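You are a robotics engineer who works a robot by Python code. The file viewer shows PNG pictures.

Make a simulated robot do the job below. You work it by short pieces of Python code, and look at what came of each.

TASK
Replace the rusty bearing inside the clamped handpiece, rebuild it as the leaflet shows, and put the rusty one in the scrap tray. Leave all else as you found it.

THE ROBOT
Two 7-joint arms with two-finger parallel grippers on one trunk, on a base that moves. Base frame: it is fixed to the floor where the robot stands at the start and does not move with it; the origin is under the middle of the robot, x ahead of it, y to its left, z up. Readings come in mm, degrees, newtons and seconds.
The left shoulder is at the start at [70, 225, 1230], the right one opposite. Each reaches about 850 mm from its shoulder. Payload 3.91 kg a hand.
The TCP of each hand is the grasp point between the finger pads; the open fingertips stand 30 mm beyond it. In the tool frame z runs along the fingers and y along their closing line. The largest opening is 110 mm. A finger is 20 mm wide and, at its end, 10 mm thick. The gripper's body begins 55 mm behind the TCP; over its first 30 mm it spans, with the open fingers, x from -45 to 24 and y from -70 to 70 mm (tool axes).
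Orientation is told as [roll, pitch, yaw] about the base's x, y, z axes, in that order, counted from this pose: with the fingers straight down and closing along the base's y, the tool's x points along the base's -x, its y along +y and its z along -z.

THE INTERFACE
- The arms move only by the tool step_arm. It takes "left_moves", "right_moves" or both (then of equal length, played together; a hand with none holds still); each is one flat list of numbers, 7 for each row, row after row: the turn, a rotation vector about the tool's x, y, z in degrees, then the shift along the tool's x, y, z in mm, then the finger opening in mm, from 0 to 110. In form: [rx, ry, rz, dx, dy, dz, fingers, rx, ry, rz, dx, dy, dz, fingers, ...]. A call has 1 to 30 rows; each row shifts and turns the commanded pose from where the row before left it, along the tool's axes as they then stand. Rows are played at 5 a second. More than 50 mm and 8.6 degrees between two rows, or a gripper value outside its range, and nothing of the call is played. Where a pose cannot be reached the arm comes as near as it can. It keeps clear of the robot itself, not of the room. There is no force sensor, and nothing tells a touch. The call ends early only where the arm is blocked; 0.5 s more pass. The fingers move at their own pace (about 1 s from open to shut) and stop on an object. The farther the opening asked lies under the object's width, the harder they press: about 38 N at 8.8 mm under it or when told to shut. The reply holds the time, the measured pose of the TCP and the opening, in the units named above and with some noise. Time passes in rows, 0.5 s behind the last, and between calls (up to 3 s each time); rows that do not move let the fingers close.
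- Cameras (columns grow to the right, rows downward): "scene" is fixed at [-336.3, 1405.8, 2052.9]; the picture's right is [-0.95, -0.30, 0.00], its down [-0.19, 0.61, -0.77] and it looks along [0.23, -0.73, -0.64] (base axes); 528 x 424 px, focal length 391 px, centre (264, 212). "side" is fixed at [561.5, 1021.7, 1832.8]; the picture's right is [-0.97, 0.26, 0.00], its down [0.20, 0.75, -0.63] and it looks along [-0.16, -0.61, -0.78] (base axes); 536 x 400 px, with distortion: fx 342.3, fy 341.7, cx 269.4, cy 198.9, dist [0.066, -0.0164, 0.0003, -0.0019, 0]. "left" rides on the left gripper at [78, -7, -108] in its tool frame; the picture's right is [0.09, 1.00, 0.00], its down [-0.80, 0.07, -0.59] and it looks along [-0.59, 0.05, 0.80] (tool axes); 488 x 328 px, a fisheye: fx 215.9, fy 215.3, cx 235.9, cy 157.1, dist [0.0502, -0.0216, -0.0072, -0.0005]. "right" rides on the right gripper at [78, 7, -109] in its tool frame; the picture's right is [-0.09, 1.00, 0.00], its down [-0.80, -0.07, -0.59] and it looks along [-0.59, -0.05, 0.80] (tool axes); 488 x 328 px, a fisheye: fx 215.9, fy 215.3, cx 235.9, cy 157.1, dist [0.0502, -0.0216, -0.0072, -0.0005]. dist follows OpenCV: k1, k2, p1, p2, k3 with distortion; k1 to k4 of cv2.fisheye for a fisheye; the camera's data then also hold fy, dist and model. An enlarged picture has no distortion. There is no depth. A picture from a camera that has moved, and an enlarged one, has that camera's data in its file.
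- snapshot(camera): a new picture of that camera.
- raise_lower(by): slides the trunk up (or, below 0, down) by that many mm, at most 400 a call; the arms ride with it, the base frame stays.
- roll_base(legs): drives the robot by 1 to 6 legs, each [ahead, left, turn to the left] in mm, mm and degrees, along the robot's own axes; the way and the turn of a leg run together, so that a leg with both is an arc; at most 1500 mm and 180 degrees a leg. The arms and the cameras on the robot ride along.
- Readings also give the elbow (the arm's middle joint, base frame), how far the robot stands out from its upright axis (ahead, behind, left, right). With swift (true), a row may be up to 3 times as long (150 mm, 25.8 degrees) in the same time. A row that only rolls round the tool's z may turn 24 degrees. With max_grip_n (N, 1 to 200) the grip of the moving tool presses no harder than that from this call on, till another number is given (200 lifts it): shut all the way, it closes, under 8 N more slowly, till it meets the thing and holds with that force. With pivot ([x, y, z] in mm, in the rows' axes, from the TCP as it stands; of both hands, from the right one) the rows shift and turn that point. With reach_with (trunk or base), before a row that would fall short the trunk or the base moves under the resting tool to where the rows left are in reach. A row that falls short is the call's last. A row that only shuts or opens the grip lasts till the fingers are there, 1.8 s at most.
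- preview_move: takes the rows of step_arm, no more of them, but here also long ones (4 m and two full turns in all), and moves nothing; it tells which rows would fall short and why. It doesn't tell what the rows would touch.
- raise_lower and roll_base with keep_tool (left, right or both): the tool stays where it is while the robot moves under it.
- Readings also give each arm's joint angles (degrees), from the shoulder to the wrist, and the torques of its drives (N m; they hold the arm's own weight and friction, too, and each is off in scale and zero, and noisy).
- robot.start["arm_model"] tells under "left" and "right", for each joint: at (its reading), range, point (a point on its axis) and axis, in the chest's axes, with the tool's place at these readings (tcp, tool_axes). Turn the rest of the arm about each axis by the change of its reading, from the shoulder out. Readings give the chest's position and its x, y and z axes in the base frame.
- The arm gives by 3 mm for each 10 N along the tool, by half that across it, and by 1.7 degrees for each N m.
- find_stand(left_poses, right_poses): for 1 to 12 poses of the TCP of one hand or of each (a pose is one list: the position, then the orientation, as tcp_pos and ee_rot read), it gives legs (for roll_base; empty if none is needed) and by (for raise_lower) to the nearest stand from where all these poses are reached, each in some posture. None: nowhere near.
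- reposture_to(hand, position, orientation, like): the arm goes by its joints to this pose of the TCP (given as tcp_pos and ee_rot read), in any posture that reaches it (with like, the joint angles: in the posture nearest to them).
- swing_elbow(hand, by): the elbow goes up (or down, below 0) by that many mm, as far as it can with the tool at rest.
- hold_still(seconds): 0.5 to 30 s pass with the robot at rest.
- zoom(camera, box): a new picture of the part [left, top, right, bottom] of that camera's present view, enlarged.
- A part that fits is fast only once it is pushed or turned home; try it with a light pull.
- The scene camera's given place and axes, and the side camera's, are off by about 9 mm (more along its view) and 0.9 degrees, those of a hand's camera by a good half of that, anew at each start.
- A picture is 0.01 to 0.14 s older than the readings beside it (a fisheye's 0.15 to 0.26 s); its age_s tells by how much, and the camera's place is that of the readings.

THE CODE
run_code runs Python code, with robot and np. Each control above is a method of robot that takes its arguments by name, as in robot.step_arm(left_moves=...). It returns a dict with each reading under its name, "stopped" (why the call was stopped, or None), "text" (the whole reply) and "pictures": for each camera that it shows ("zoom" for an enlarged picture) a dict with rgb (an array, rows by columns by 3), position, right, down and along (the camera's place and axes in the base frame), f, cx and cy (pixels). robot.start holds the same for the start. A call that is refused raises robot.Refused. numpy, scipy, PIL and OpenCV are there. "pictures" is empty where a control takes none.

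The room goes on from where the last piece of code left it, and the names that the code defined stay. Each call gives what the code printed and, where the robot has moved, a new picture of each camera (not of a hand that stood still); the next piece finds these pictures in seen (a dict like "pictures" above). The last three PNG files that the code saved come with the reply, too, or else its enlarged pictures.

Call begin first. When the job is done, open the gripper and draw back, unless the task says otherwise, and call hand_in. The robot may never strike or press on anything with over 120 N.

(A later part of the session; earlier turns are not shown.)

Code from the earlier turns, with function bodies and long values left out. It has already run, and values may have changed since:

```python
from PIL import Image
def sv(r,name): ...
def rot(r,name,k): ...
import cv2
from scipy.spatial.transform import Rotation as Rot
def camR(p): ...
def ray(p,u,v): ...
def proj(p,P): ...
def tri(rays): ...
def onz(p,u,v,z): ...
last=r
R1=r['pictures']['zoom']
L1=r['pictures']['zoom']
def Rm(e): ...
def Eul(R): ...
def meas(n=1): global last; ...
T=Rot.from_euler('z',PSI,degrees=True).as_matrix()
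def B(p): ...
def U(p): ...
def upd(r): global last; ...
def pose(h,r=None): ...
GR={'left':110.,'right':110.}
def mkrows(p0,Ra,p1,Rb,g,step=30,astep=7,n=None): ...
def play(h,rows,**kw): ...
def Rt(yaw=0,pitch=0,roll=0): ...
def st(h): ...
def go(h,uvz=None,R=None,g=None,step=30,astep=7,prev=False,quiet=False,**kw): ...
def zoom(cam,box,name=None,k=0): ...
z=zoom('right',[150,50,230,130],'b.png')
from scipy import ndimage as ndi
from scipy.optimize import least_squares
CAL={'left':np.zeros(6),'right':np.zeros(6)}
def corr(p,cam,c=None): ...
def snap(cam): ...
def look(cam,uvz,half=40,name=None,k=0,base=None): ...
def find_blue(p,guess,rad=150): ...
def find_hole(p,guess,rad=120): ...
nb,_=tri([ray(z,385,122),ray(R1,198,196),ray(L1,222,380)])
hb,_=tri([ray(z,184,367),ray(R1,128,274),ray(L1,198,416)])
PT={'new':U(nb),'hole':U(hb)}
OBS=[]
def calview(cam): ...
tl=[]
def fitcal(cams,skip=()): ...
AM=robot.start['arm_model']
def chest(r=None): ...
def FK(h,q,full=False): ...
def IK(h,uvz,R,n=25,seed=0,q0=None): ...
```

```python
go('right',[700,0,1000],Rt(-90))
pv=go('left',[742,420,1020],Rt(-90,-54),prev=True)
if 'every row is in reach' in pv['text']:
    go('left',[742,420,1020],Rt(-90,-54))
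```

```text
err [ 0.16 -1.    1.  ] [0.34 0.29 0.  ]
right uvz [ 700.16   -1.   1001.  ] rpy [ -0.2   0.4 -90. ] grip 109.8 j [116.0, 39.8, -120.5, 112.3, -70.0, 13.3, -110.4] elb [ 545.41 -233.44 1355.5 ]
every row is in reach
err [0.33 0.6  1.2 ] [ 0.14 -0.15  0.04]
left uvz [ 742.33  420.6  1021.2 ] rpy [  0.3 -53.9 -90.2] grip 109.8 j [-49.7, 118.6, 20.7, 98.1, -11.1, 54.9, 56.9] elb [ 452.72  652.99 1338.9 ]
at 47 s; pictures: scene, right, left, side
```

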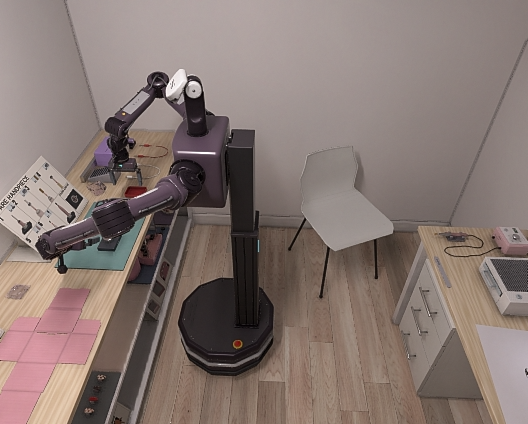

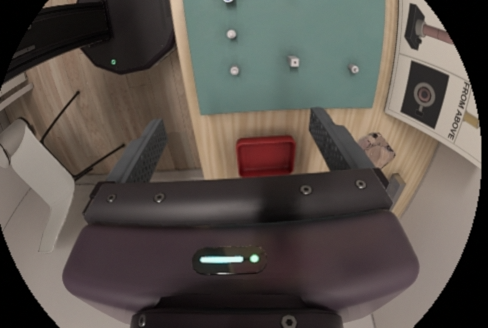

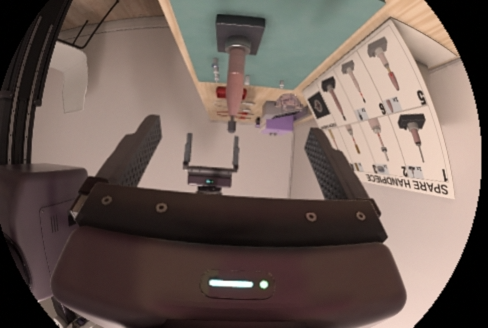

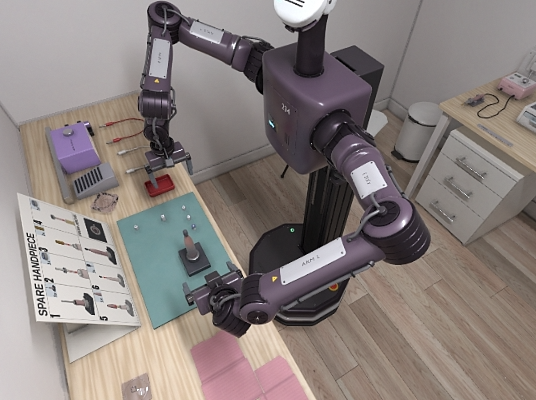

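```python
meas(2)
z1=zoom('left',[300,15,460,200],'a.png',2)
z2=zoom('left',[170,10,300,140],'b.png',2)
z3=zoom('left',[195,70,275,150],'c.png',2)
```

```text
at 48 s; pictures: scene, side, a.png, b.png, c.png
```

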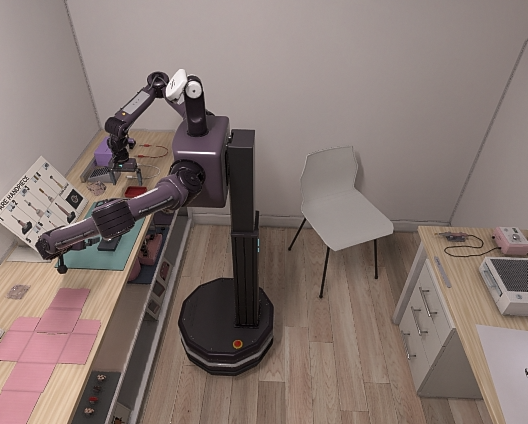

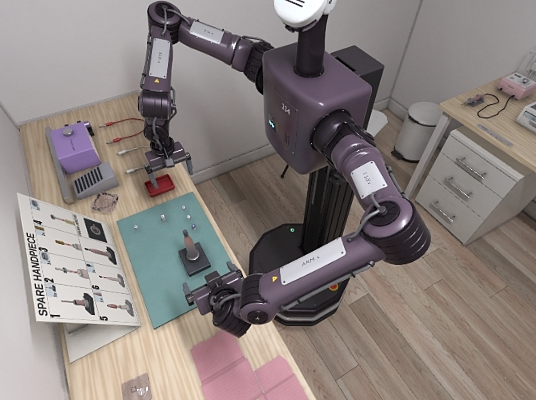

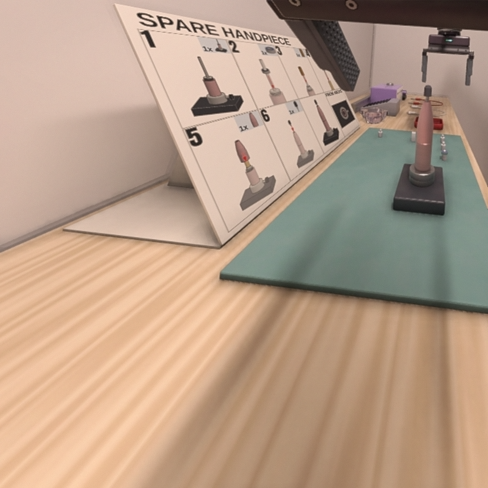

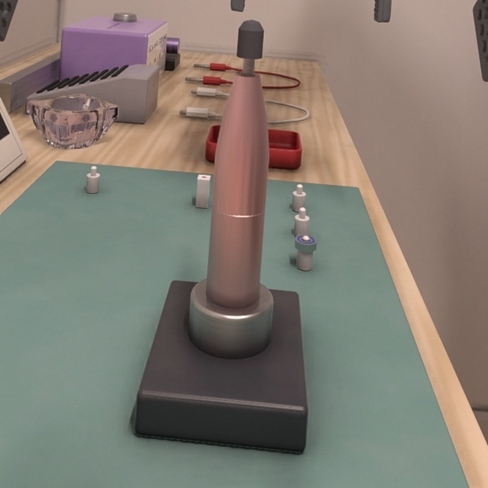

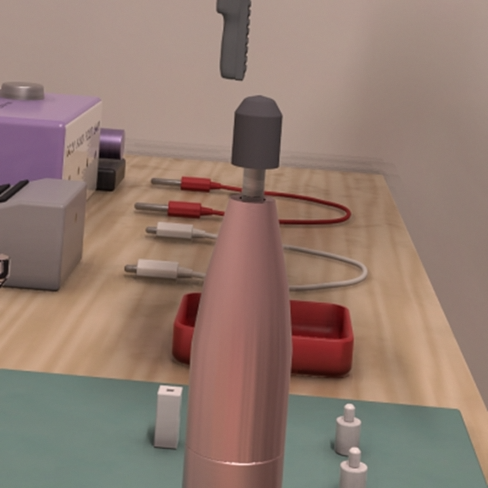

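```python
def pview(p,cam,c,w=30,h=30,s=10,name=None,horiz=False,tick=5,marks=(),gamma=1.0):
    """metric view in the vertical plane through c facing the camera (or the level plane)"""
    q=corr(p,cam) if cam else p; c=np.array(c,float); o=U(q['position'])
    if horiz: e=np.array([0,-1.,0]); up=np.array([1.,0,0])
    else:
        n=c-o; n[2]=0; n/=np.linalg.norm(n); e=np.array([n[1],-n[0],0]); up=np.array([0,0,1.])
    W,H=int(2*w*s),int(2*h*s)
    xx,yy=np.meshgrid((np.arange(W)+.5)/s-w,h-(np.arange(H)+.5)/s)
    P=c+xx.reshape(-1,1)*e+yy.reshape(-1,1)*up
    uv=proj(q,P@T.T).reshape(H,W,2).astype(np.float32)-0.5
    im=cv2.remap(p['rgb'],uv[...,0],uv[...,1],cv2.INTER_CUBIC)
    if gamma!=1: im=(255*(im/255.)**gamma).astype(np.uint8)
    raw=im.copy(); z0=c@up
    for z in np.arange(np.ceil(z0-h),z0+h):
        y=int((z0+h-z)*s); big=z%tick==0
        cv2.line(im,(0,y),(14 if big else 6,y),(255,255,0),1); cv2.line(im,(W-(14 if big else 6),y),(W,y),(255,255,0),1)
        if big: cv2.putText(im,'%d'%z,(16,y+4),0,0.4,(255,255,0),1)
    for x in np.arange(np.ceil(-w),w):
        X=int((x+w)*s); big=x%tick==0
        cv2.line(im,(X,H-(14 if big else 6)),(X,H),(255,255,0),1); cv2.line(im,(X,0),(X,14 if big else 6),(255,255,0),1)
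        if big: cv2.putText(im,'%d'%x,(X-8,H-18),0,0.4,(255,255,0),1)
    for m in marks:
        m=np.array(m,float); nn=np.cross(e,up); d=m-o; m2=o+d*((c-o)@nn)/(d@nn)
        cv2.drawMarker(im,(int(((m2-c)@e+w)*s),int((h-(m2-c)@up)*s)),(0,255,0),cv2.MARKER_CROSS,12,1)
    if name: Image.fromarray(im).save(name)
    return dict(im=im,raw=raw,c=c,e=e,up=up,s=s,w=w,h=h,o=o)
tl=[calview('left')]
for uvz,R in [([680,350,1000],Rt(-75,-35)),([640,290,1000],Rt(-50,-20)),([650,330,950],Rt(-60,-45)),([720,340,960],Rt(-90,-54))]:
    pv=go('left',uvz,R,prev=True)
    if 'every row is in reach' not in pv['text']: continue
    go('left',uvz,R); tl.append(calview('left'))
Image.fromarray(np.hstack(tl)).save('a.png')
```

```text
16 new [255.28 270.75] (array([269.69, 267.71]), (6.582949638366699, 9.219243049621582))
17 hole [238.73 262.63] (array([245.9 , 257.57]), np.int64(15))
every row is in reach
err [-2.11 -1.62 -0.1 ] [-0.08  0.14 -0.11]
left uvz [677.89 348.38 999.9 ] rpy [ -0.2 -35.  -75. ] grip 109.8 j [-38.5, 119.9, 18.8, 125.3, -24.2, 18.1, 74.0] elb [ 435.23  652.52 1366.9 ]
18 new [254.   258.53] (array([258.21, 256.06]), (16.52926254272461, 35.989017486572266))
19 hole [244.81 248.61] (array([252.33, 244.72]), np.int64(23))
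every row is in reach
err [-0.45 -0.31 -1.1 ] [-0.04 -0.22 -0.07]
left uvz [639.55 289.69 998.9 ] rpy [  0.1 -20.2 -50.1] grip 109.8 j [-45.2, 138.3, 37.6, 136.5, -37.7, -2.0, 123.6] elb [ 503.7   583.69 1409.2 ]
20 new [259.4  255.08] (array([264.47, 254.4 ]), (23.838499069213867, 39.526588439941406))
21 hole [255.23 239.63] (array([264.27, 236.44]), np.int64(35))
every row is in reach
err [ 2.    0.47 -2.  ] [0.12 0.02 0.27]
left uvz [652.   330.47 948.  ] rpy [  0.1 -44.9 -59.8] grip 109.8 j [-51.3, 107.4, 15.9, 131.8, -10.7, -2.0, 70.8] elb [ 411.81  678.72 1304.6 ]
22 new [262.76 263.74] (array([254.92, 261.8 ]), (9.302125930786133, 11.505352020263672))
23 hole [254.3  254.23] (array([264.57, 253.36]), np.int64(14))
every row is in reach
err [-2.03 -1.2   0.4 ] [-0.27  0.23 -0.51]
left uvz [717.97 338.8  960.4 ] rpy [ -0.5 -54.2 -90.1] grip 109.8 j [-63.1, 125.9, 24.3, 103.7, 1.4, 41.0, 62.5] elb [ 498.57  628.76 1327.  ]
24 new [249.19 264.69] (array([239.9, 260.3]), (7.287184715270996, 9.96316146850586))
24 hole [232.84 262.  ] None
at 59 s; pictures: scene, left, side, a.png
```

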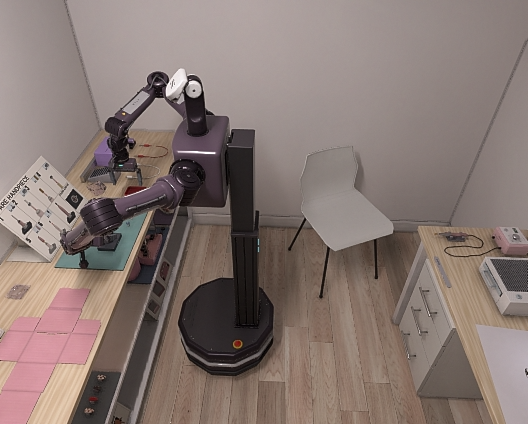

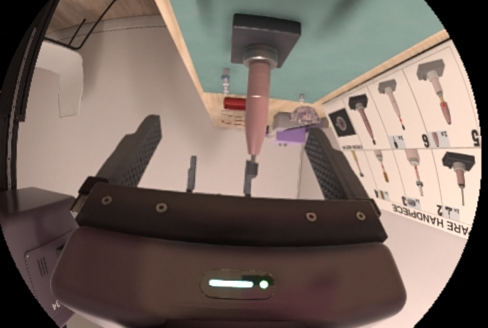

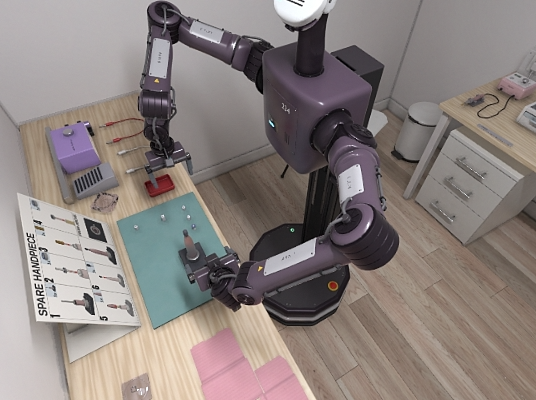

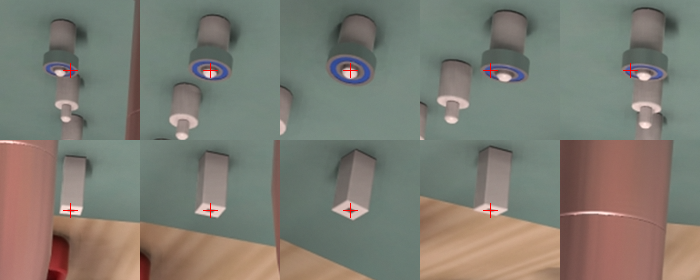

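```python
fitcal(['right','left'],skip=(16,22,24))
pR=[o for o in OBS if o[0]=='right']
zz=look('left',[742,221,965],40,'c.png',2)
za=look('left',[742,221,900],40)
zb=look('left',[742,221,840],40)
# bit top from the right camera's earlier view and the left's
X,e=tri([ray(corr(R1,'right'),332,313),ray(corr(z3,'left'),488-257,488-97)]); print(U(X),e)
HP=U(X)
a=pview(zz,'left',[HP[0],HP[1],965],22,35,10); b=pview(za,'left',[HP[0],HP[1],900],22,35,10); c=pview(zb,'left',[HP[0],HP[1],835],22,35,10)
Image.fromarray(np.hstack([a['im'],b['im'],c['im']])).save('a.png')
```

```text
{'left': array([ 3.93, -3.82, -1.82, -0.62, -0.76,  0.11]), 'right': array([ 0.47,  6.57, -6.27, -0.42, -0.38,  0.17])} {'new': array([698.9 , 102.16, 827.92]), 'hole': array([778.4 ,  10.42, 833.79])}
[[ 0.12 -0.1   0.12 -0.17  0.57  0.67 -0.34 -0.37 -0.32 -0.66  0.26  0.25 -0.01  0.04 -0.29  0.32 -0.02  0.09  0.29 -0.02  0.04 -0.94]
 [-0.36  0.05  0.22  0.47 -0.27  0.1   1.92  1.31  0.05 -0.06 -0.36  0.12 -0.56 -0.51  0.05 -0.15  0.12  0.14 -0.03 -0.01  0.07 -0.57]]
[743.6  218.25 984.4 ] [1.766318029007191, 1.7663180290072928]
at 59 s; pictures: c.png, a.png
```

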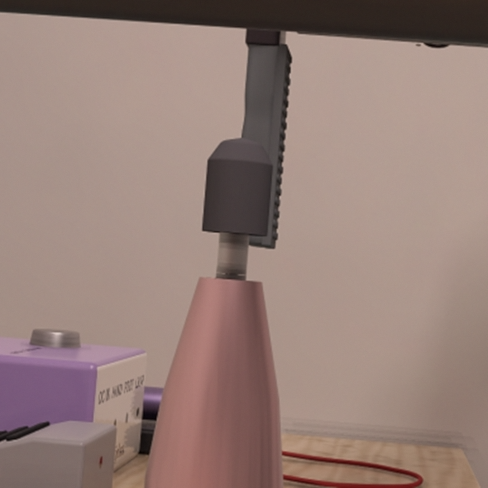

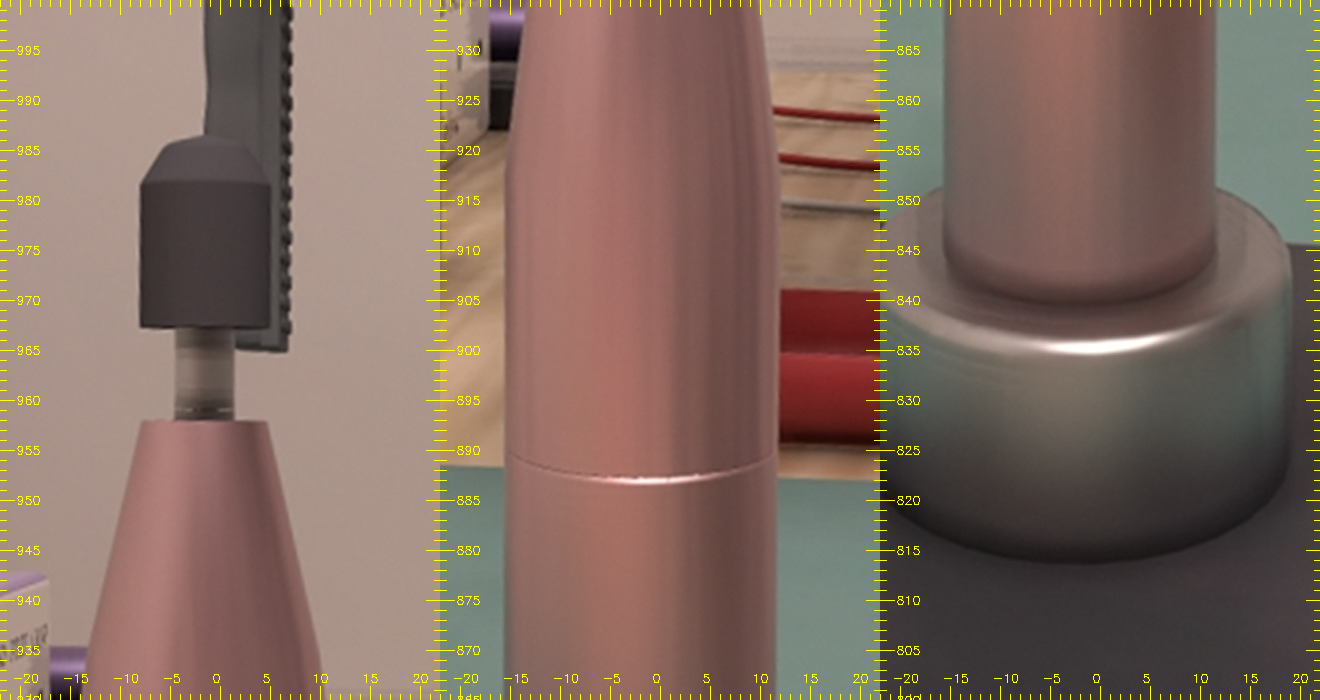

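```python
def fine(h,uvz,R,tol=0.25,it=3,**kw):
    for i in range(it):
        meas(); p,Rr=pose(h); e=U(p)-np.array(uvz); a=np.degrees(Rot.from_matrix(Rr@R.T).magnitude())
        if np.abs(e).max()<tol and a<0.2: break
        go(h,uvz,R,quiet=True,**kw)
    meas(); st(h)
go('right',[720,60,1060],Rt(-180),g=40)
go('left',[742,335,985],Rt(-90,-60))
go('right',[742,218,1040],Rt(-180))
fine('right',[742,218,1040],Rt(-180))
zl=look('left',[742,218,1000],40,'b.png',2)
zr=look('right',[742,218,990],60,'c.png',2)
a=pview(zl,'left',[742,218,995],30,35,10,'a.png')
```

```text
err [-1.57  0.37 -0.3 ] [-0.15  0.17  0.4 ]
right uvz [ 718.43   60.37 1059.7 ] rpy [   0.1   -0.2 -179.6] grip 39.9 j [121.7, 27.9, -117.0, 105.8, -71.8, 23.6, -15.3] elb [ 564.86 -179.82 1394.4 ]
err [-0.21 -0.38 -1.1 ] [ 0.22 -0.05 -0.03]
left uvz [741.79 334.62 983.9 ] rpy [  0.2 -59.8 -90.2] grip 109.8 j [-65.1, 126.5, 26.3, 99.4, 8.7, 45.7, 67.9] elb [ 502.38  628.28 1320.9 ]
err [-0.31 -1.21 -2.4 ] [-0.05 -0.22  0.1 ]
right uvz [ 741.69  216.79 1037.6 ] rpy [   0.1    0.2 -179.9] grip 39.9 j [114.3, -0.3, -113.2, 81.8, -70.3, 26.9, -8.3] elb [ 601.6  -37.8 1377.6]
right uvz [ 740.88  220.   1038.7 ] rpy [  -0.3    0.1 -179.9] grip 39.9 j [114.3, -0.1, -112.9, 81.9, -70.2, 26.9, -8.1] elb [ 600.02  -40.28 1373.1 ]
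at 68 s; pictures: scene, right, left, side, b.png, c.png, a.png
```

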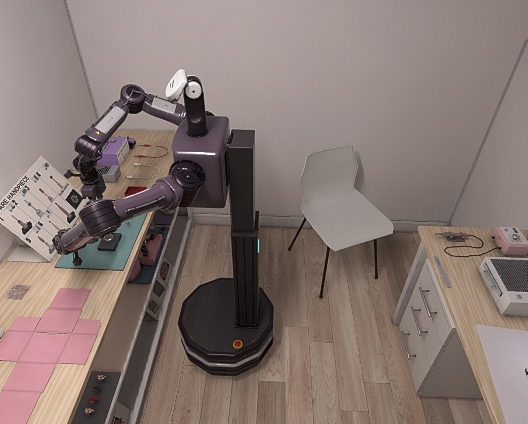

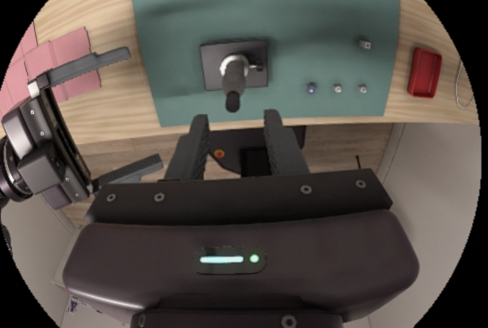

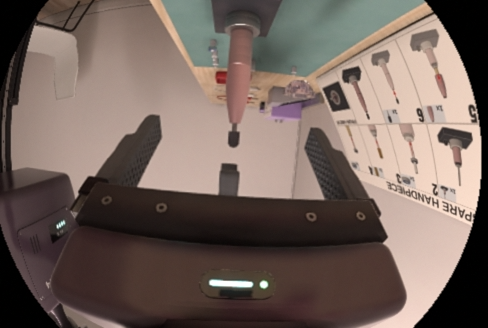

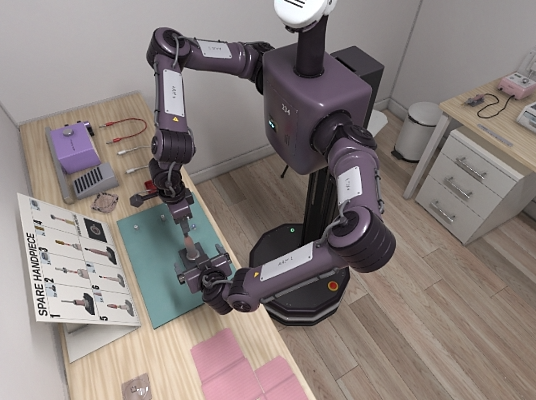

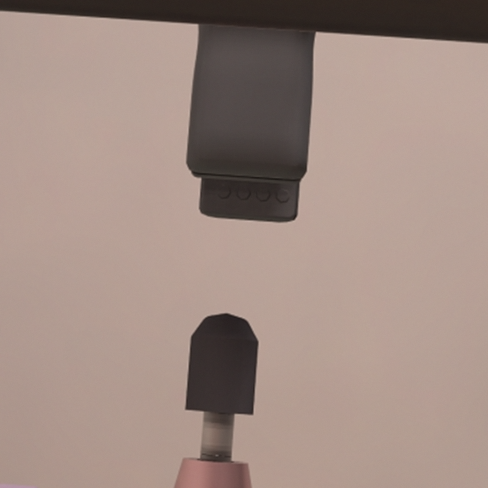

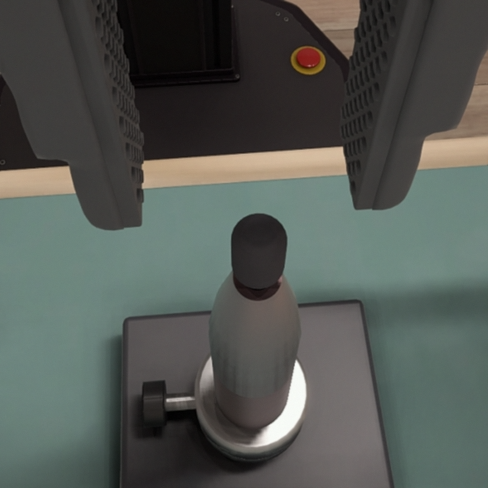

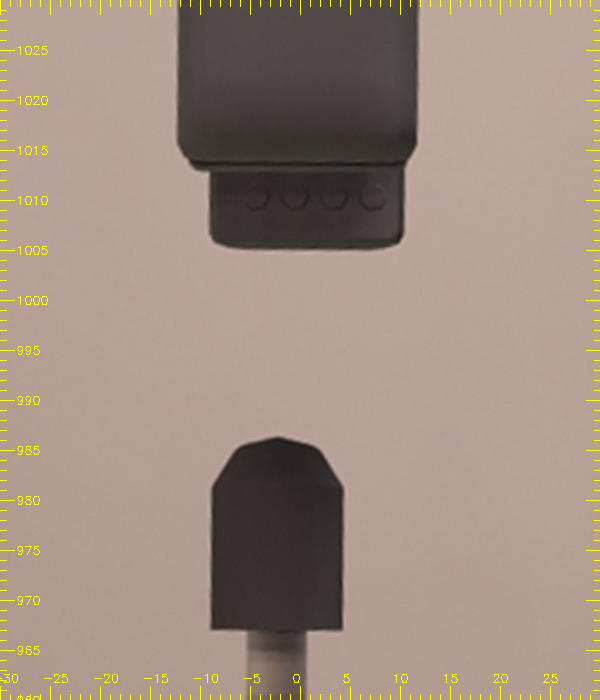

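```python
def rel(h,d=(0,0,0),w=(0,0,0),g=None,n=1,pad=0,**kw):
    """shift d (table axes, mm) and turn w (table axes, deg) of the commanded pose"""
    p,R=pose(h); gg=GR[h] if g is None else g; GR[h]=gg
    Rb=Rot.from_rotvec(np.radians(B(w))).as_matrix()@R
    rows=mkrows(p,R,p+B(d),Rb,gg,n=n)+[[0,0,0,0,0,0,gg]]*pad
    return play(h,rows,**kw)
def line(tag,h='right'):
    p,R=pose(h); print(tag,last['time_s'],U(p),Eul(T.T@R),'chest',U(last['chest position']),last[h+'_joint angles'])
line('start')
for i in range(3):
    rel('right'); line('zero'); meas(); line('  hold')
for d in [(0,-.5,0)]*4+[(0,.5,0)]*4+[(.5,0,0)]*3+[(-.5,0,0)]*3+[(0,0,.5)]*3+[(0,0,-.5)]*3:
    rel('right',d); meas(); line(str(d))
```

```text
start 68.4 [ 740.88  220.   1038.7 ] [  -0.3    0.1 -179.9] chest [ 261.59  171.12 1257.1 ] [114.3, -0.1, -112.9, 81.9, -70.2, 26.9, -8.1]
zero 68.7 [ 740.88  220.   1038.7 ] [  -0.3    0.1 -179.9] chest [ 261.49  171.15 1257.1 ] [114.3, -0.1, -112.9, 81.9, -70.2, 26.9, -8.1]
  hold 69.2 [ 740.88  220.   1038.7 ] [  -0.3    0.1 -179.9] chest [ 261.49  171.15 1257.1 ] [114.3, -0.1, -112.9, 81.9, -70.2, 26.9, -8.1]
zero 69.5 [ 740.88  220.   1038.7 ] [  -0.3    0.1 -179.9] chest [ 261.49  171.15 1257.1 ] [114.3, -0.1, -112.9, 81.9, -70.2, 26.9, -8.1]
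  hold 70.0 [ 740.88  220.   1038.7 ] [  -0.3    0.1 -179.9] chest [ 261.49  171.15 1257.1 ] [114.3, -0.1, -112.9, 81.9, -70.2, 26.9, -8.1]
zero 70.3 [ 740.88  220.   1038.7 ] [  -0.3    0.1 -179.9] chest [ 261.49  171.15 1257.1 ] [114.3, -0.1, -112.9, 81.9, -70.2, 26.9, -8.1]
  hold 70.8 [ 740.88  220.   1038.7 ] [  -0.3    0.1 -179.9] chest [ 261.49  171.15 1257.1 ] [114.3, -0.1, -112.9, 81.9, -70.2, 26.9, -8.1]
(0, -0.5, 0) 71.6 [ 740.88  220.   1038.7 ] [  -0.3    0.1 -179.9] chest [ 261.49  171.15 1257.1 ] [114.3, -0.1, -112.9, 81.9, -70.2, 26.9, -8.1]
(0, -0.5, 0) 72.8 [ 740.53  217.5  1038.7 ] [  -0.3    0.1 -179.9] chest [ 261.59  171.12 1257.1 ] [114.3, 0.1, -112.9, 82.1, -70.2, 26.8, -8.1]
(0, -0.5, 0) 73.6 [ 741.04  217.06 1039.  ] [  -0.3    0.1 -179.9] chest [ 261.49  171.15 1257.1 ] [114.3, 0.2, -112.9, 82.1, -70.2, 26.9, -8.2]
(0, -0.5, 0) 74.4 [ 741.04  217.06 1039.  ] [  -0.3    0.1 -179.9] chest [ 261.49  171.15 1257.1 ] [114.3, 0.2, -112.9, 82.1, -70.2, 26.9, -8.2]
(0, 0.5, 0) 75.2 [ 741.04  217.06 1039.  ] [  -0.3    0.1 -179.9] chest [ 261.49  171.15 1257.1 ] [114.3, 0.2, -112.9, 82.1, -70.2, 26.9, -8.2]
(0, 0.5, 0) 76.0 [ 741.04  217.06 1039.  ] [  -0.3    0.1 -179.9] chest [ 261.49  171.15 1257.1 ] [114.3, 0.2, -112.9, 82.1, -70.2, 26.9, -8.2]
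(0, 0.5, 0) 77.0 [ 741.47  217.15 1039.3 ] [  -0.3    0.1 -179.9] chest [ 261.49  171.15 1257.1 ] [114.3, 0.2, -113.0, 82.0, -70.2, 26.9, -8.3]
(0, 0.5, 0) 77.8 [ 741.57  217.13 1039.7 ] [  -0.3    0.1 -179.9] chest [ 261.56  171.02 1257.1 ] [114.3, 0.0, -112.9, 82.0, -70.3, 26.9, -8.2]
(0.5, 0, 0) 78.7 [ 741.91  217.24 1040.  ] [  -0.3    0.1 -179.8] chest [ 261.49  171.15 1257.1 ] [114.4, 0.0, -112.9, 81.9, -70.3, 27.0, -8.3]
(0.5, 0, 0) 79.6 [ 743.16  218.06 1041.2 ] [  -0.3    0.1 -179.8] chest [ 261.49  171.15 1257.1 ] [114.4, 0.1, -112.9, 81.9, -70.3, 27.0, -8.4]
(0.5, 0, 0) 80.5 [ 742.88  219.37 1040.6 ] [  -0.3    0.1 -179.9] chest [ 261.46  171.05 1257.1 ] [114.3, -0.1, -113.0, 81.6, -70.3, 27.0, -8.4]
(-0.5, 0, 0) 81.3 [ 742.98  219.34 1040.6 ] [  -0.3    0.1 -179.9] chest [ 261.49  171.15 1257.1 ] [114.3, -0.1, -113.0, 81.6, -70.3, 27.0, -8.4]
(-0.5, 0, 0) 82.1 [ 742.88  219.37 1040.6 ] [  -0.3    0.1 -179.9] chest [ 261.49  171.15 1257.1 ] [114.3, -0.1, -113.0, 81.6, -70.3, 27.0, -8.4]
(-0.5, 0, 0) 83.0 [ 741.86  219.02 1038.9 ] [  -0.3    0.1 -179.9] chest [ 261.49  171.15 1257.1 ] [114.2, -0.1, -112.9, 81.8, -70.2, 26.9, -8.3]
(0, 0, 0.5) 83.9 [ 741.37  218.32 1039.7 ] [  -0.3    0.1 -179.9] chest [ 261.59  171.12 1257.1 ] [114.3, -0.1, -112.9, 81.9, -70.3, 26.9, -8.2]
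(0, 0, 0.5) 84.8 [ 742.67  217.77 1040.7 ] [  -0.3    0.  -179.9] chest [ 261.49  171.15 1257.1 ] [114.4, 0.1, -112.8, 81.9, -70.4, 27.0, -8.3]
(0, 0, 0.5) 85.6 [ 741.12  217.76 1040.7 ] [  -0.3    0.  -179.9] chest [ 261.49  171.15 1257.1 ] [114.4, 0.1, -112.8, 82.1, -70.4, 27.0, -8.2]
(0, 0, -0.5) 86.5 [ 741.58  217.95 1040.9 ] [  -0.3    0.  -179.9] chest [ 261.49  171.15 1257.1 ] [114.5, 0.1, -112.8, 81.9, -70.4, 27.0, -8.3]
(0, 0, -0.5) 87.4 [ 741.88  218.7  1040.4 ] [  -0.3    0.1 -179.9] chest [ 261.49  171.15 1257.1 ] [114.4, 0.0, -112.8, 81.8, -70.3, 27.0, -8.3]
(0, 0, -0.5) 88.3 [ 741.82  219.65 1041.6 ] [  -0.3    0.2 -179.9] chest [ 261.49  171.15 1257.1 ] [114.3, -0.1, -112.9, 81.7, -70.3, 27.0, -8.4]
at 88 s; pictures: scene, side
```

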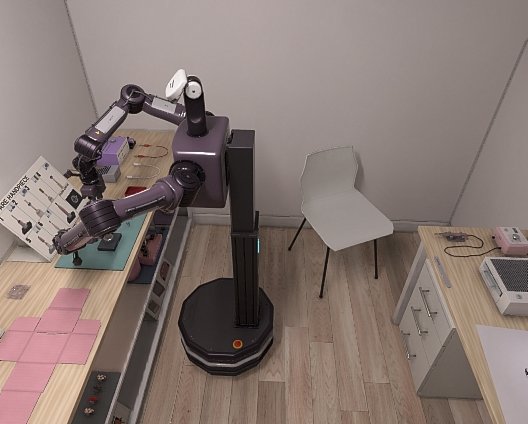

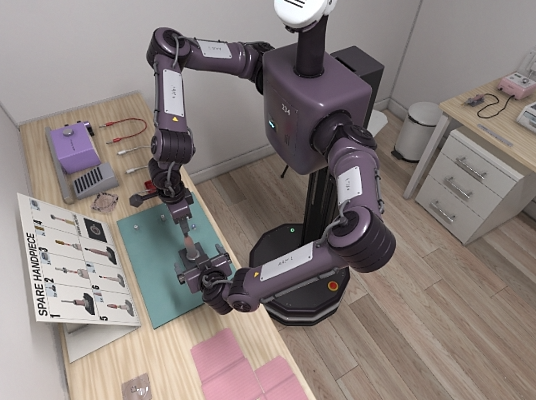

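```python
def gray(im): return im.astype(np.float32).mean(2)
def match(a,b,box):
    x0,y0,x1,y1=box; t=gray(a)[y0:y1,x0:x1]
    m=cv2.matchTemplate(gray(b),t,cv2.TM_CCOEFF_NORMED); y,x=np.unravel_index(m.argmax(),m.shape)
    def sp(a,b,c): return 0.5*(a-c)/(a-2*b+c)
    try: return np.array([x+sp(*m[y,x-1:x+2])-x0,y+sp(*m[y-1:y+2,x])-y0])
    except Exception: return np.array([x-x0,y-y0],float)
bl=snap('left'); br=snap('right')
def both():
    zl=look('left',[742,218,1000],40,base=bl); zr=look('right',[742,218,990],40,base=br)
    zl['position'],zl['right'],zl['down'],zl['along']=[bl[k] for k in('position','right','down','along')]
    zr['position'],zr['right'],zr['down'],zr['along']=[br[k] for k in('position','right','down','along')]
    return pview(zl,'left',[742,218,995],30,35,10)['raw'],pview(zr,'right',[742,218,984],18,18,10,horiz=True)['raw']
A0,B0=both(); p0=U(pose('right')[0]); Image.fromarray(B0).save('b.png')
c=np.zeros(3)
for d in [(0,-.5,0)]*5+[(0,.5,0)]*5+[(.5,0,0)]*4+[(-.5,0,0)]*4+[(0,0,.5)]*4+[(0,0,-.5)]*4:
    rel('right',d); meas(); c+=d
    A1,B1=both(); f=match(A0,A1,(150,100,440,280))/10; b=match(A0,A1,(190,420,370,660))/10; t=match(B0,B1,(100,100,260,260))/10
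    print(c,'read',U(pose('right')[0])-p0,' seen u,z',np.array([-(f-b)[0],-(f-b)[1]]),' rightcam v,u',np.array([t[0],t[1]]))
```

```text
[ 0.  -0.5  0. ] read [-0.44 -2.47 -2.  ]  seen u,z [-0.68  0.16]  rightcam v,u [-0.93 -0.84]
[ 0. -1.  0.] read [-0.94 -3.58 -1.8 ]  seen u,z [-0.48 -0.05]  rightcam v,u [-1.13 -0.52]
[ 0.  -1.5  0. ] read [-0.91 -3.48 -1.7 ]  seen u,z [-0.22 -0.64]  rightcam v,u [-1.8  -0.04]
[ 0. -2.  0.] read [-0.33 -3.22 -2.2 ]  seen u,z [-0.85 -0.32]  rightcam v,u [-1.69 -0.82]
[ 0.  -2.5  0. ] read [ 0.98 -3.77 -1.2 ]  seen u,z [-0.36 -0.14]  rightcam v,u [-2.57 -0.47]
[ 0. -2.  0.] read [ 0.98 -3.77 -1.2 ]  seen u,z [-0.36 -0.15]  rightcam v,u [-2.56 -0.47]
[ 0.  -1.5  0. ] read [-0.25 -2.93 -2.5 ]  seen u,z [-0.97 -0.66]  rightcam v,u [-1.53 -0.81]
[ 0. -1.  0.] read [-0.25 -2.93 -2.5 ]  seen u,z [-1.   -0.67]  rightcam v,u [-1.55 -0.81]
[ 0.  -0.5  0. ] read [ 1.28 -2.2  -2.3 ]  seen u,z [-0.6  -0.21]  rightcam v,u [-0.38 -0.53]
[0. 0. 0.] read [ 1.28 -2.2  -2.3 ]  seen u,z [-0.63 -0.23]  rightcam v,u [-0.43 -0.57]
[0.5 0.  0. ] read [ 1.48 -0.28 -1.8 ]  seen u,z [ 0.22 -0.57]  rightcam v,u [0.23 0.52]
[1. 0. 0.] read [ 2.37 -0.83 -1.7 ]  seen u,z [1.09 0.09]  rightcam v,u [0.18 1.07]
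[1.5 0.  0. ] read [ 2.37 -0.83 -1.7 ]  seen u,z [1.07 0.05]  rightcam v,u [0.19 1.05]
[2. 0. 0.] read [ 2.37 -0.83 -1.7 ]  seen u,z [1.08 0.06]  rightcam v,u [0.16 1.06]
[1.5 0.  0. ] read [ 2.37 -0.83 -1.7 ]  seen u,z [1.07 0.06]  rightcam v,u [0.17 1.06]
[1. 0. 0.] read [ 2.12 -0.97 -1.9 ]  seen u,z [ 0.48 -0.62]  rightcam v,u [0.24 0.82]
[0.5 0.  0. ] read [ 2.12 -0.97 -1.9 ]  seen u,z [ 0.5  -0.59]  rightcam v,u [0.24 0.83]
[0. 0. 0.] read [ 0.6  -2.43 -2.6 ]  seen u,z [-0.15 -0.29]  rightcam v,u [0.33 0.03]
[0.  0.  0.5] read [ 0.51 -2.41 -2.6 ]  seen u,z [-0.07 -0.29]  rightcam v,u [0.31 0.09]
[0. 0. 1.] read [ 0.84 -3.11 -0.8 ]  seen u,z [-0.68 -0.13]  rightcam v,u [-0.63 -0.68]
[0.  0.  1.5] read [ 0.74 -3.09 -0.8 ]  seen u,z [-0.65 -0.16]  rightcam v,u [-0.58 -0.61]
[0. 0. 2.] read [ 0.76 -1.44  1.1 ]  seen u,z [-0.59  1.66]  rightcam v,u [-0.09 -1.4 ]
[0.  0.  1.5] read [ 0.89 -0.96 -0.6 ]  seen u,z [0.   1.05]  rightcam v,u [ 0.03 -0.51]
[0. 0. 1.] read [ 0.89 -0.96 -0.6 ]  seen u,z [-0.09  1.05]  rightcam v,u [ 0.01 -0.59]
[0.  0.  0.5] read [ 0.55 -1.07 -1.9 ]  seen u,z [0.09 0.02]  rightcam v,u [0.1  0.07]
[0. 0. 0.] read [-0.74 -0.84 -2.9 ]  seen u,z [-0.66 -0.67]  rightcam v,u [ 0.2  -0.32]
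at 112 s; pictures: scene, side, b.png
```

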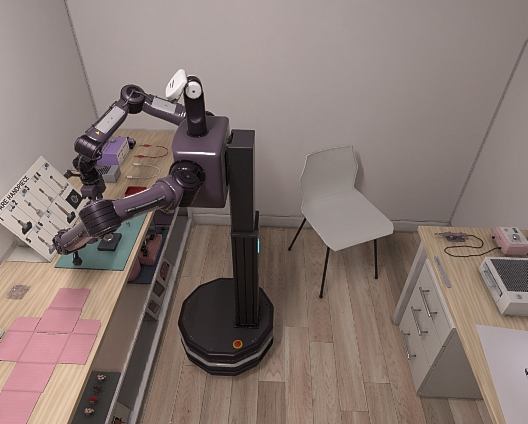

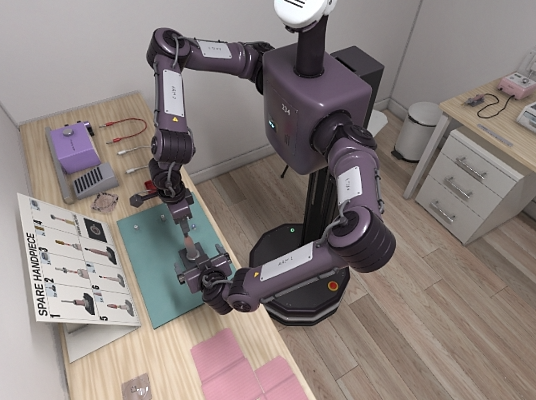

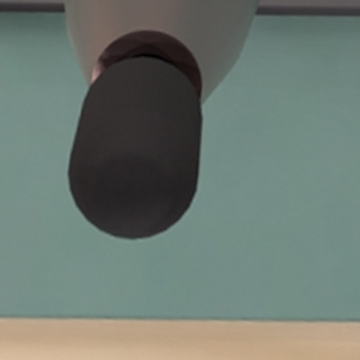

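```python
MOUNT={}
for cam in('left','right'):
    ts=[];rs=[]
    for o in OBS:
        if o[0]==cam:
            p,R=o[2]['tcp']; ts.append(R.T@(o[2]['position']-p)); rs.append(R.T@camR(o[2]))
    MOUNT[cam]=(np.mean(ts,0),Rot.from_matrix(rs).mean().as_matrix()); print(cam,np.mean(ts,0),np.std(ts,0))
CMD={'right':[np.array([742.3,218.1,1039.6]),pose('right')[1]],'left':[np.array([742.,335,985]),pose('left')[1]]}
RES={'left':[],'right':[]}
def mv(h,uvz=None,R=None,g=None,d=None,step=30,astep=7,pad=0,quiet=False,n=None,**kw):
    p0,Ra=CMD[h]
    p1=p0.copy() if uvz is None else np.array(uvz,float)
    if d is not None: p1=p1+np.array(d,float)
    Rb=Ra if R is None else R
    gg=GR[h] if g is None else g; GR[h]=gg
    rows=mkrows(B(p0),Ra,B(p1),Rb,gg,step,astep,n)+[[0,0,0,0,0,0,gg]]*pad
    r=play(h,rows,**kw); CMD[h]=[p1,Rb]
    p,Rr=pose(h); e=U(p)-p1; a=U(np.degrees(Rot.from_matrix(Rr@Rb.T).as_rotvec())); RES[h].append(np.r_[e,a])
    if r['stopped'] or 'short' in r['text']: print(r['text'])
    if not quiet: print(h,'cmd',p1,Eul(T.T@Rb),'read-cmd',e,a,'grip',last[h+'_grip_width'],'chest z',last['chest position'][2])
    return r
def cpose(p,cam):
    q=dict(p); P,R=CMD[cam]; t,M=MOUNT[cam]
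    q['position']=B(P)+R@t; q['right'],q['down'],q['along']=(R@M).T; return q
FISH={c:{k:v for k,v in robot.start['pictures'][c].items() if k!='rgb'} for c in('left','right')}
def lk(cam,uvz,half=40,name=None,k=2):
    return cpose(look(cam,uvz,half,name,k,base=cpose(FISH[cam],cam)),cam)
def fview(p,cam,c,w=20,h=20,s=10,gamma=1.0,marks=()):
    """metric view square to the line of sight, verticals through c upright"""
    q=corr(p,cam); c=np.array(c,float); o=U(q['position']); n=c-o; n/=np.linalg.norm(n)
    e=np.array([n[1],-n[0],0]); e/=np.linalg.norm(e); up=np.cross(e,n)
    W,H=int(2*w*s),int(2*h*s)
    xx,yy=np.meshgrid((np.arange(W)+.5)/s-w,h-(np.arange(H)+.5)/s)
    P=c+xx.reshape(-1,1)*e+yy.reshape(-1,1)*up
    uv=proj(q,P@T.T).reshape(H,W,2).astype(np.float32)-0.5
    im=cv2.remap(p['rgb'],uv[...,0],uv[...,1],cv2.INTER_CUBIC)
    if gamma!=1: im=(255*(im/255.)**gamma).astype(np.uint8)
    raw=im.copy()
    for z in np.arange(np.ceil(-h),h):
        y=int((h-z)*s); big=z%5==0
        cv2.line(im,(0,y),(14 if big else 6,y),(255,255,0),1)
        if big: cv2.putText(im,'%d'%z,(16,y+4),0,0.4,(255,255,0),1)
    for x in np.arange(np.ceil(-w),w):
        X=int((x+w)*s); big=x%5==0
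        cv2.line(im,(X,H-(14 if big else 6)),(X,H),(255,255,0),1); cv2.line(im,(X,0),(X,14 if big else 6),(255,255,0),1)
        if big: cv2.putText(im,'%d'%x,(X-8,H-18),0,0.4,(255,255,0),1)
    for m in marks:
        d=np.array(m,float)-o; m2=o+d*((c-o)@n)/(d@n)
        cv2.drawMarker(im,(int(((m2-c)@e+w)*s),int((h-(m2-c)@up)*s)),(0,255,0),cv2.MARKER_CROSS,12,1)
    return dict(im=im,raw=raw,c=c,e=e,up=up,s=s,w=w,h=h,o=o,n=n)
def view2(c,w=25,h=25,s=10,name='a.png',gamma=0.75,cr=None,marks=(),hr=None):
    global VL,VR,ZL,ZR
    meas()
    cr=c if cr is None else cr
    ZL=lk('left',c); 
    dist=np.linalg.norm(U(cpose(FISH['right'],'right')['position'])-np.array(cr))
    ZR=lk('right',cr,hr or max(40,int(1.25*max(w,h)/dist*216)))
    VL=pview(ZL,'left',c,w,h,s,gamma=gamma,marks=marks); VR=fview(ZR,'right',cr,w,h,s,gamma=gamma,marks=marks)
    Image.fromarray(np.hstack([VL['im'],VR['im']])).save(name); print('eL',VL['e'],'eR',VR['e'])
mv('right',[744.5,218,1030],Rt(-180),g=26)
mv('right',[744.5,218,1018],step=6)
view2([744.5,218,980])
```

```text
left [  77.54   -6.51 -108.58] [0.41 0.34 0.74]
right [  77.56    5.98 -108.31] [0.98 1.07 0.69]
right cmd [ 744.5  218.  1030. ] [   0.    0. -180.] read-cmd [-2.07 -0.37 -0.8 ] [0.3 0.  0.1] grip 26.0 chest z 1257.1
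right cmd [ 744.5  218.  1018. ] [   0.    0. -180.] read-cmd [-0.08 -0.27  0.2 ] [ 0.2 -0.1  0.1] grip 26.0 chest z 1257.1
eL [-1.   -0.02  0.  ] eR [0.08 1.   0.  ]
at 114 s; pictures: scene, right, side, a.png
```

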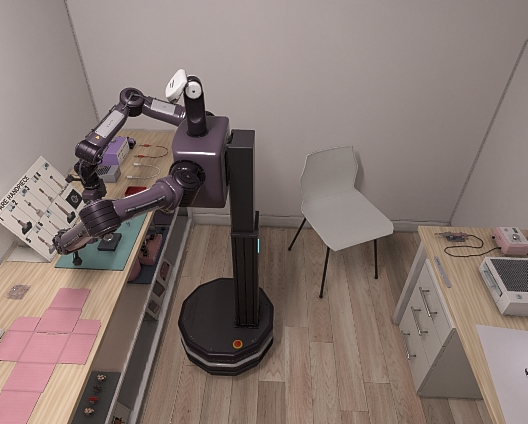

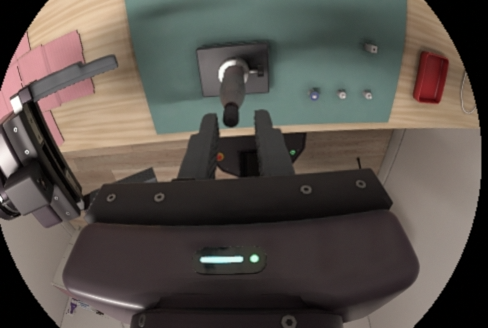

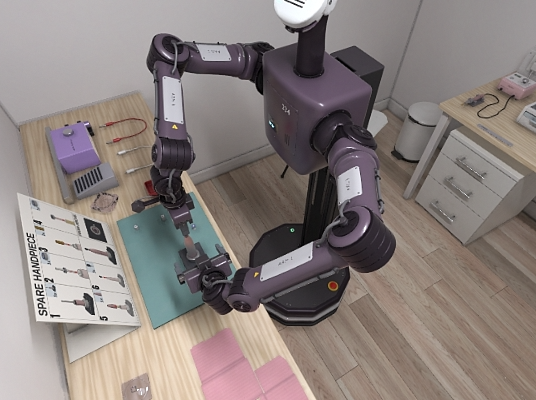

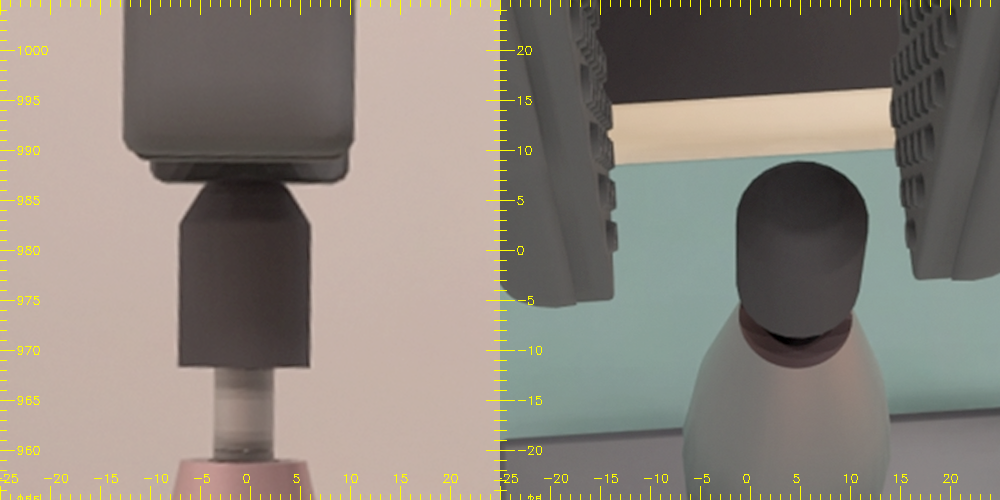

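```python
mv('right',[744.5,222.6,1018])
mv('right',[744.5,222.6,1000],step=6)
view2([744.5,222.6,975])
```

```text
right cmd [ 744.5  222.6 1018. ] [   0.    0. -180.] read-cmd [-0.69 -0.48 -1.1 ] [0.2 0.  0.1] grip 26.0 chest z 1257.1
right cmd [ 744.5  222.6 1000. ] [   0.    0. -180.] read-cmd [-0.86 -0.33  0.8 ] [0.3 0.  0.1] grip 26.0 chest z 1257.1
eL [-1.   -0.02  0.  ] eR [0.08 1.   0.  ]
at 117 s; pictures: scene, right, side, a.png
```

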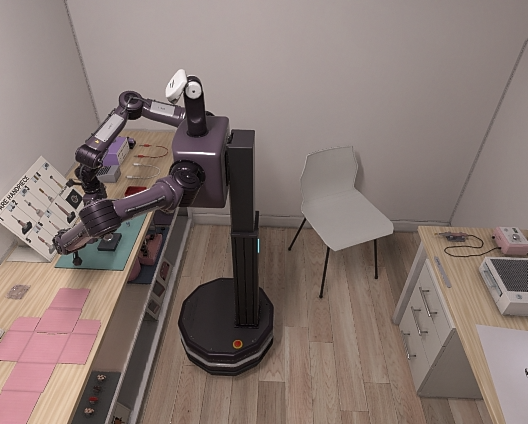

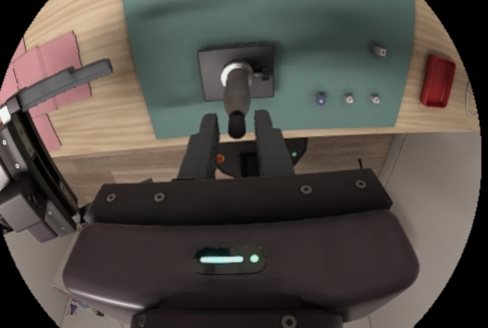

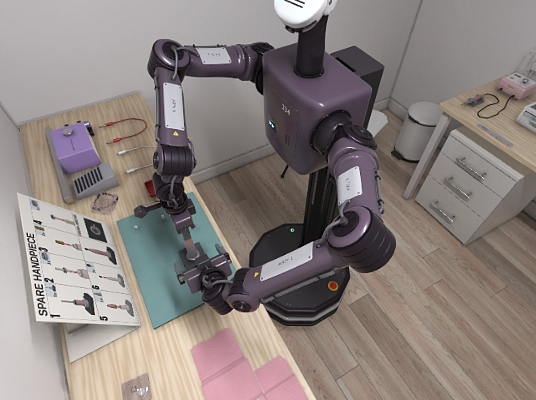

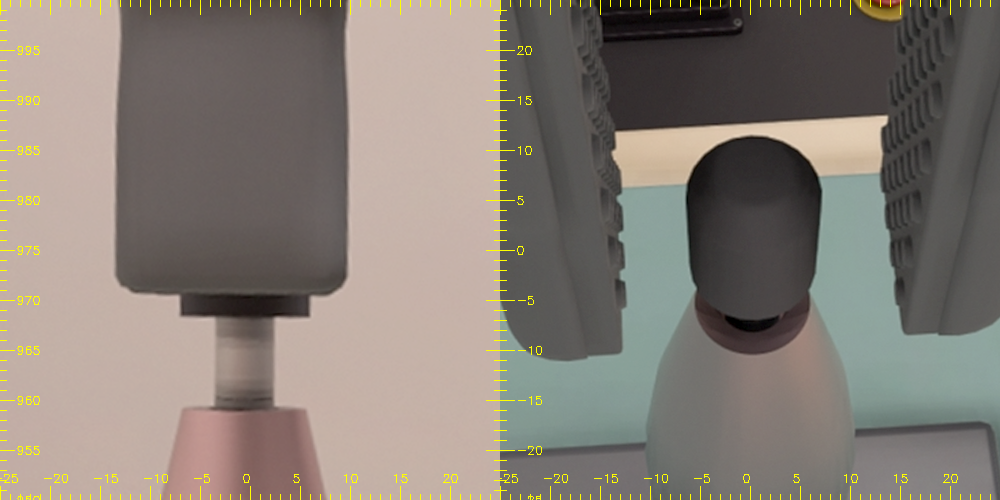

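```python
def trunk(by):
    c0=np.array(last['chest position']); t0=last['trunk travel left (down, up)'][1]
    r=upd(robot.raise_lower(by=float(by))); meas()
    if r['stopped']: print('STOPPED',r['stopped'])
    for h in CMD: CMD[h][0]=CMD[h][0]+np.array([0,0,by])
    print('trunk',by,'chest moved',U(np.array(last['chest position'])-c0),'travel',t0-last['trunk travel left (down, up)'][1],'R read-cmd',U(pose('right')[0])-CMD['right'][0],'cmd',CMD['right'][0],'grip',last['right_grip_width'])
    return r
mv('right',[743.9,222.6,1000])
mv('right',g=0,max_grip_n=25); meas(2); print(last['right_grip_width'],last['right_joint torques'])
view2([744.5,222.6,975],name='b.png')
trunk(5); print(last['right_joint torques'])
view2([744.5,222.6,975])
```

```text
right cmd [ 743.9  222.6 1000. ] [   0.    0. -180.] read-cmd [-0.26 -0.33  1.  ] [0.3 0.  0.1] grip 26.0 chest z 1257.1
right cmd [ 743.9  222.6 1000. ] [   0.    0. -180.] read-cmd [-0.01 -0.19  0.7 ] [-0.  -0.1 -0. ] grip 11.2 chest z 1257.1
11.2 [12.69, 3.41, 6.99, -1.86, -0.11, 0.26, 0.08]
eL [-1.   -0.02  0.  ] eR [0.08 1.   0.  ]
trunk 5 chest moved [0.22 0.05 3.5 ] travel 5.0 R read-cmd [ 1.25 -0.52 -1.9 ] cmd [ 743.9  222.6 1005. ] grip 11.2
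[14.72, 3.99, 8.26, -3.36, 0.15, -0.08, 0.02]
eL [-1.   -0.02  0.  ] eR [0.08 1.   0.  ]
at 121 s; pictures: scene, right, left, side, b.png, a.png
```

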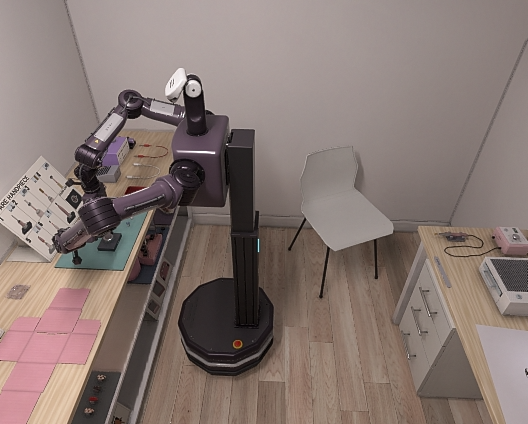

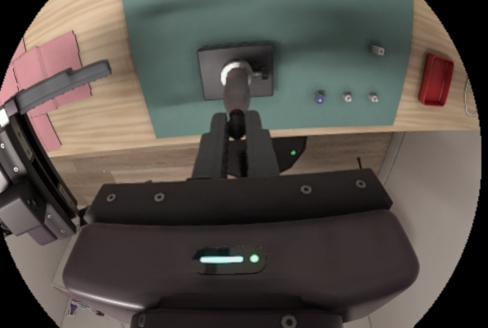

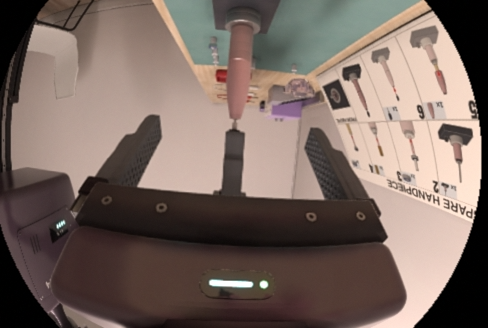

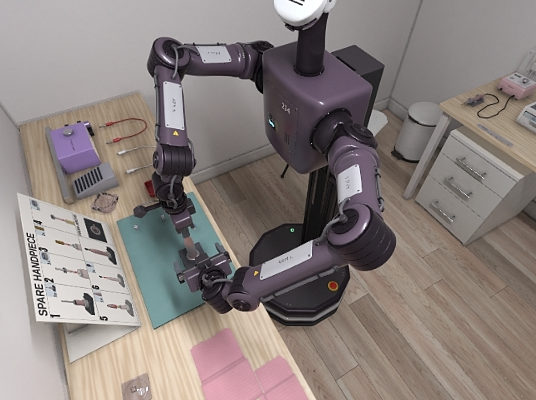

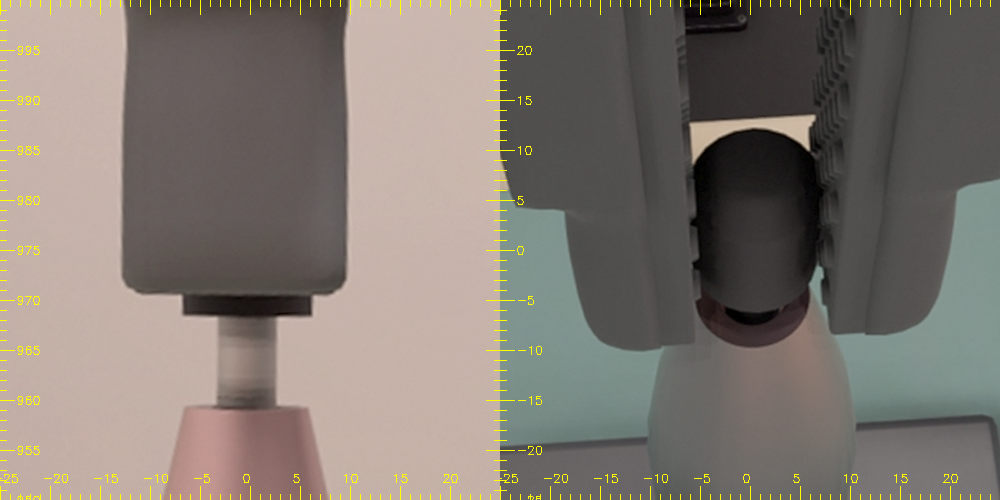

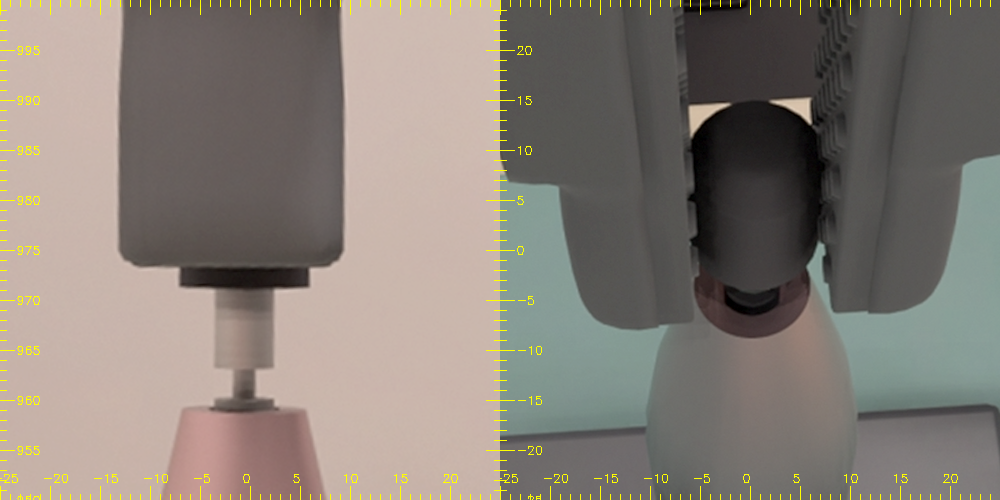

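```python
trunk(8); print(last['right_joint torques'])
view2([744.5,222.6,975],name='b.png')
trunk(14); print(last['right_joint torques'])
view2([744.5,222.6,975])
```

```text
trunk 8 chest moved [-1.   -0.26  9.  ] travel 8.0 R read-cmd [ 0.47 -0.73 -0.1 ] cmd [ 743.9  222.6 1013. ] grip 11.2
[12.55, 3.3, 6.95, -2.53, -0.08, 0.05, -0.02]
eL [-1.   -0.02  0.  ] eR [0.08 1.   0.  ]
trunk 14 chest moved [-0.07  0.12 16.1 ] travel 14.0 R read-cmd [ 0.53  0.7  -0.9 ] cmd [ 743.9  222.6 1027. ] grip 11.2
[12.36, 3.52, 6.9, -2.47, -0.05, -0.02, -0.01]
eL [-1.   -0.02  0.  ] eR [0.08 1.   0.  ]
at 125 s; pictures: scene, right, left, side, b.png, a.png
```

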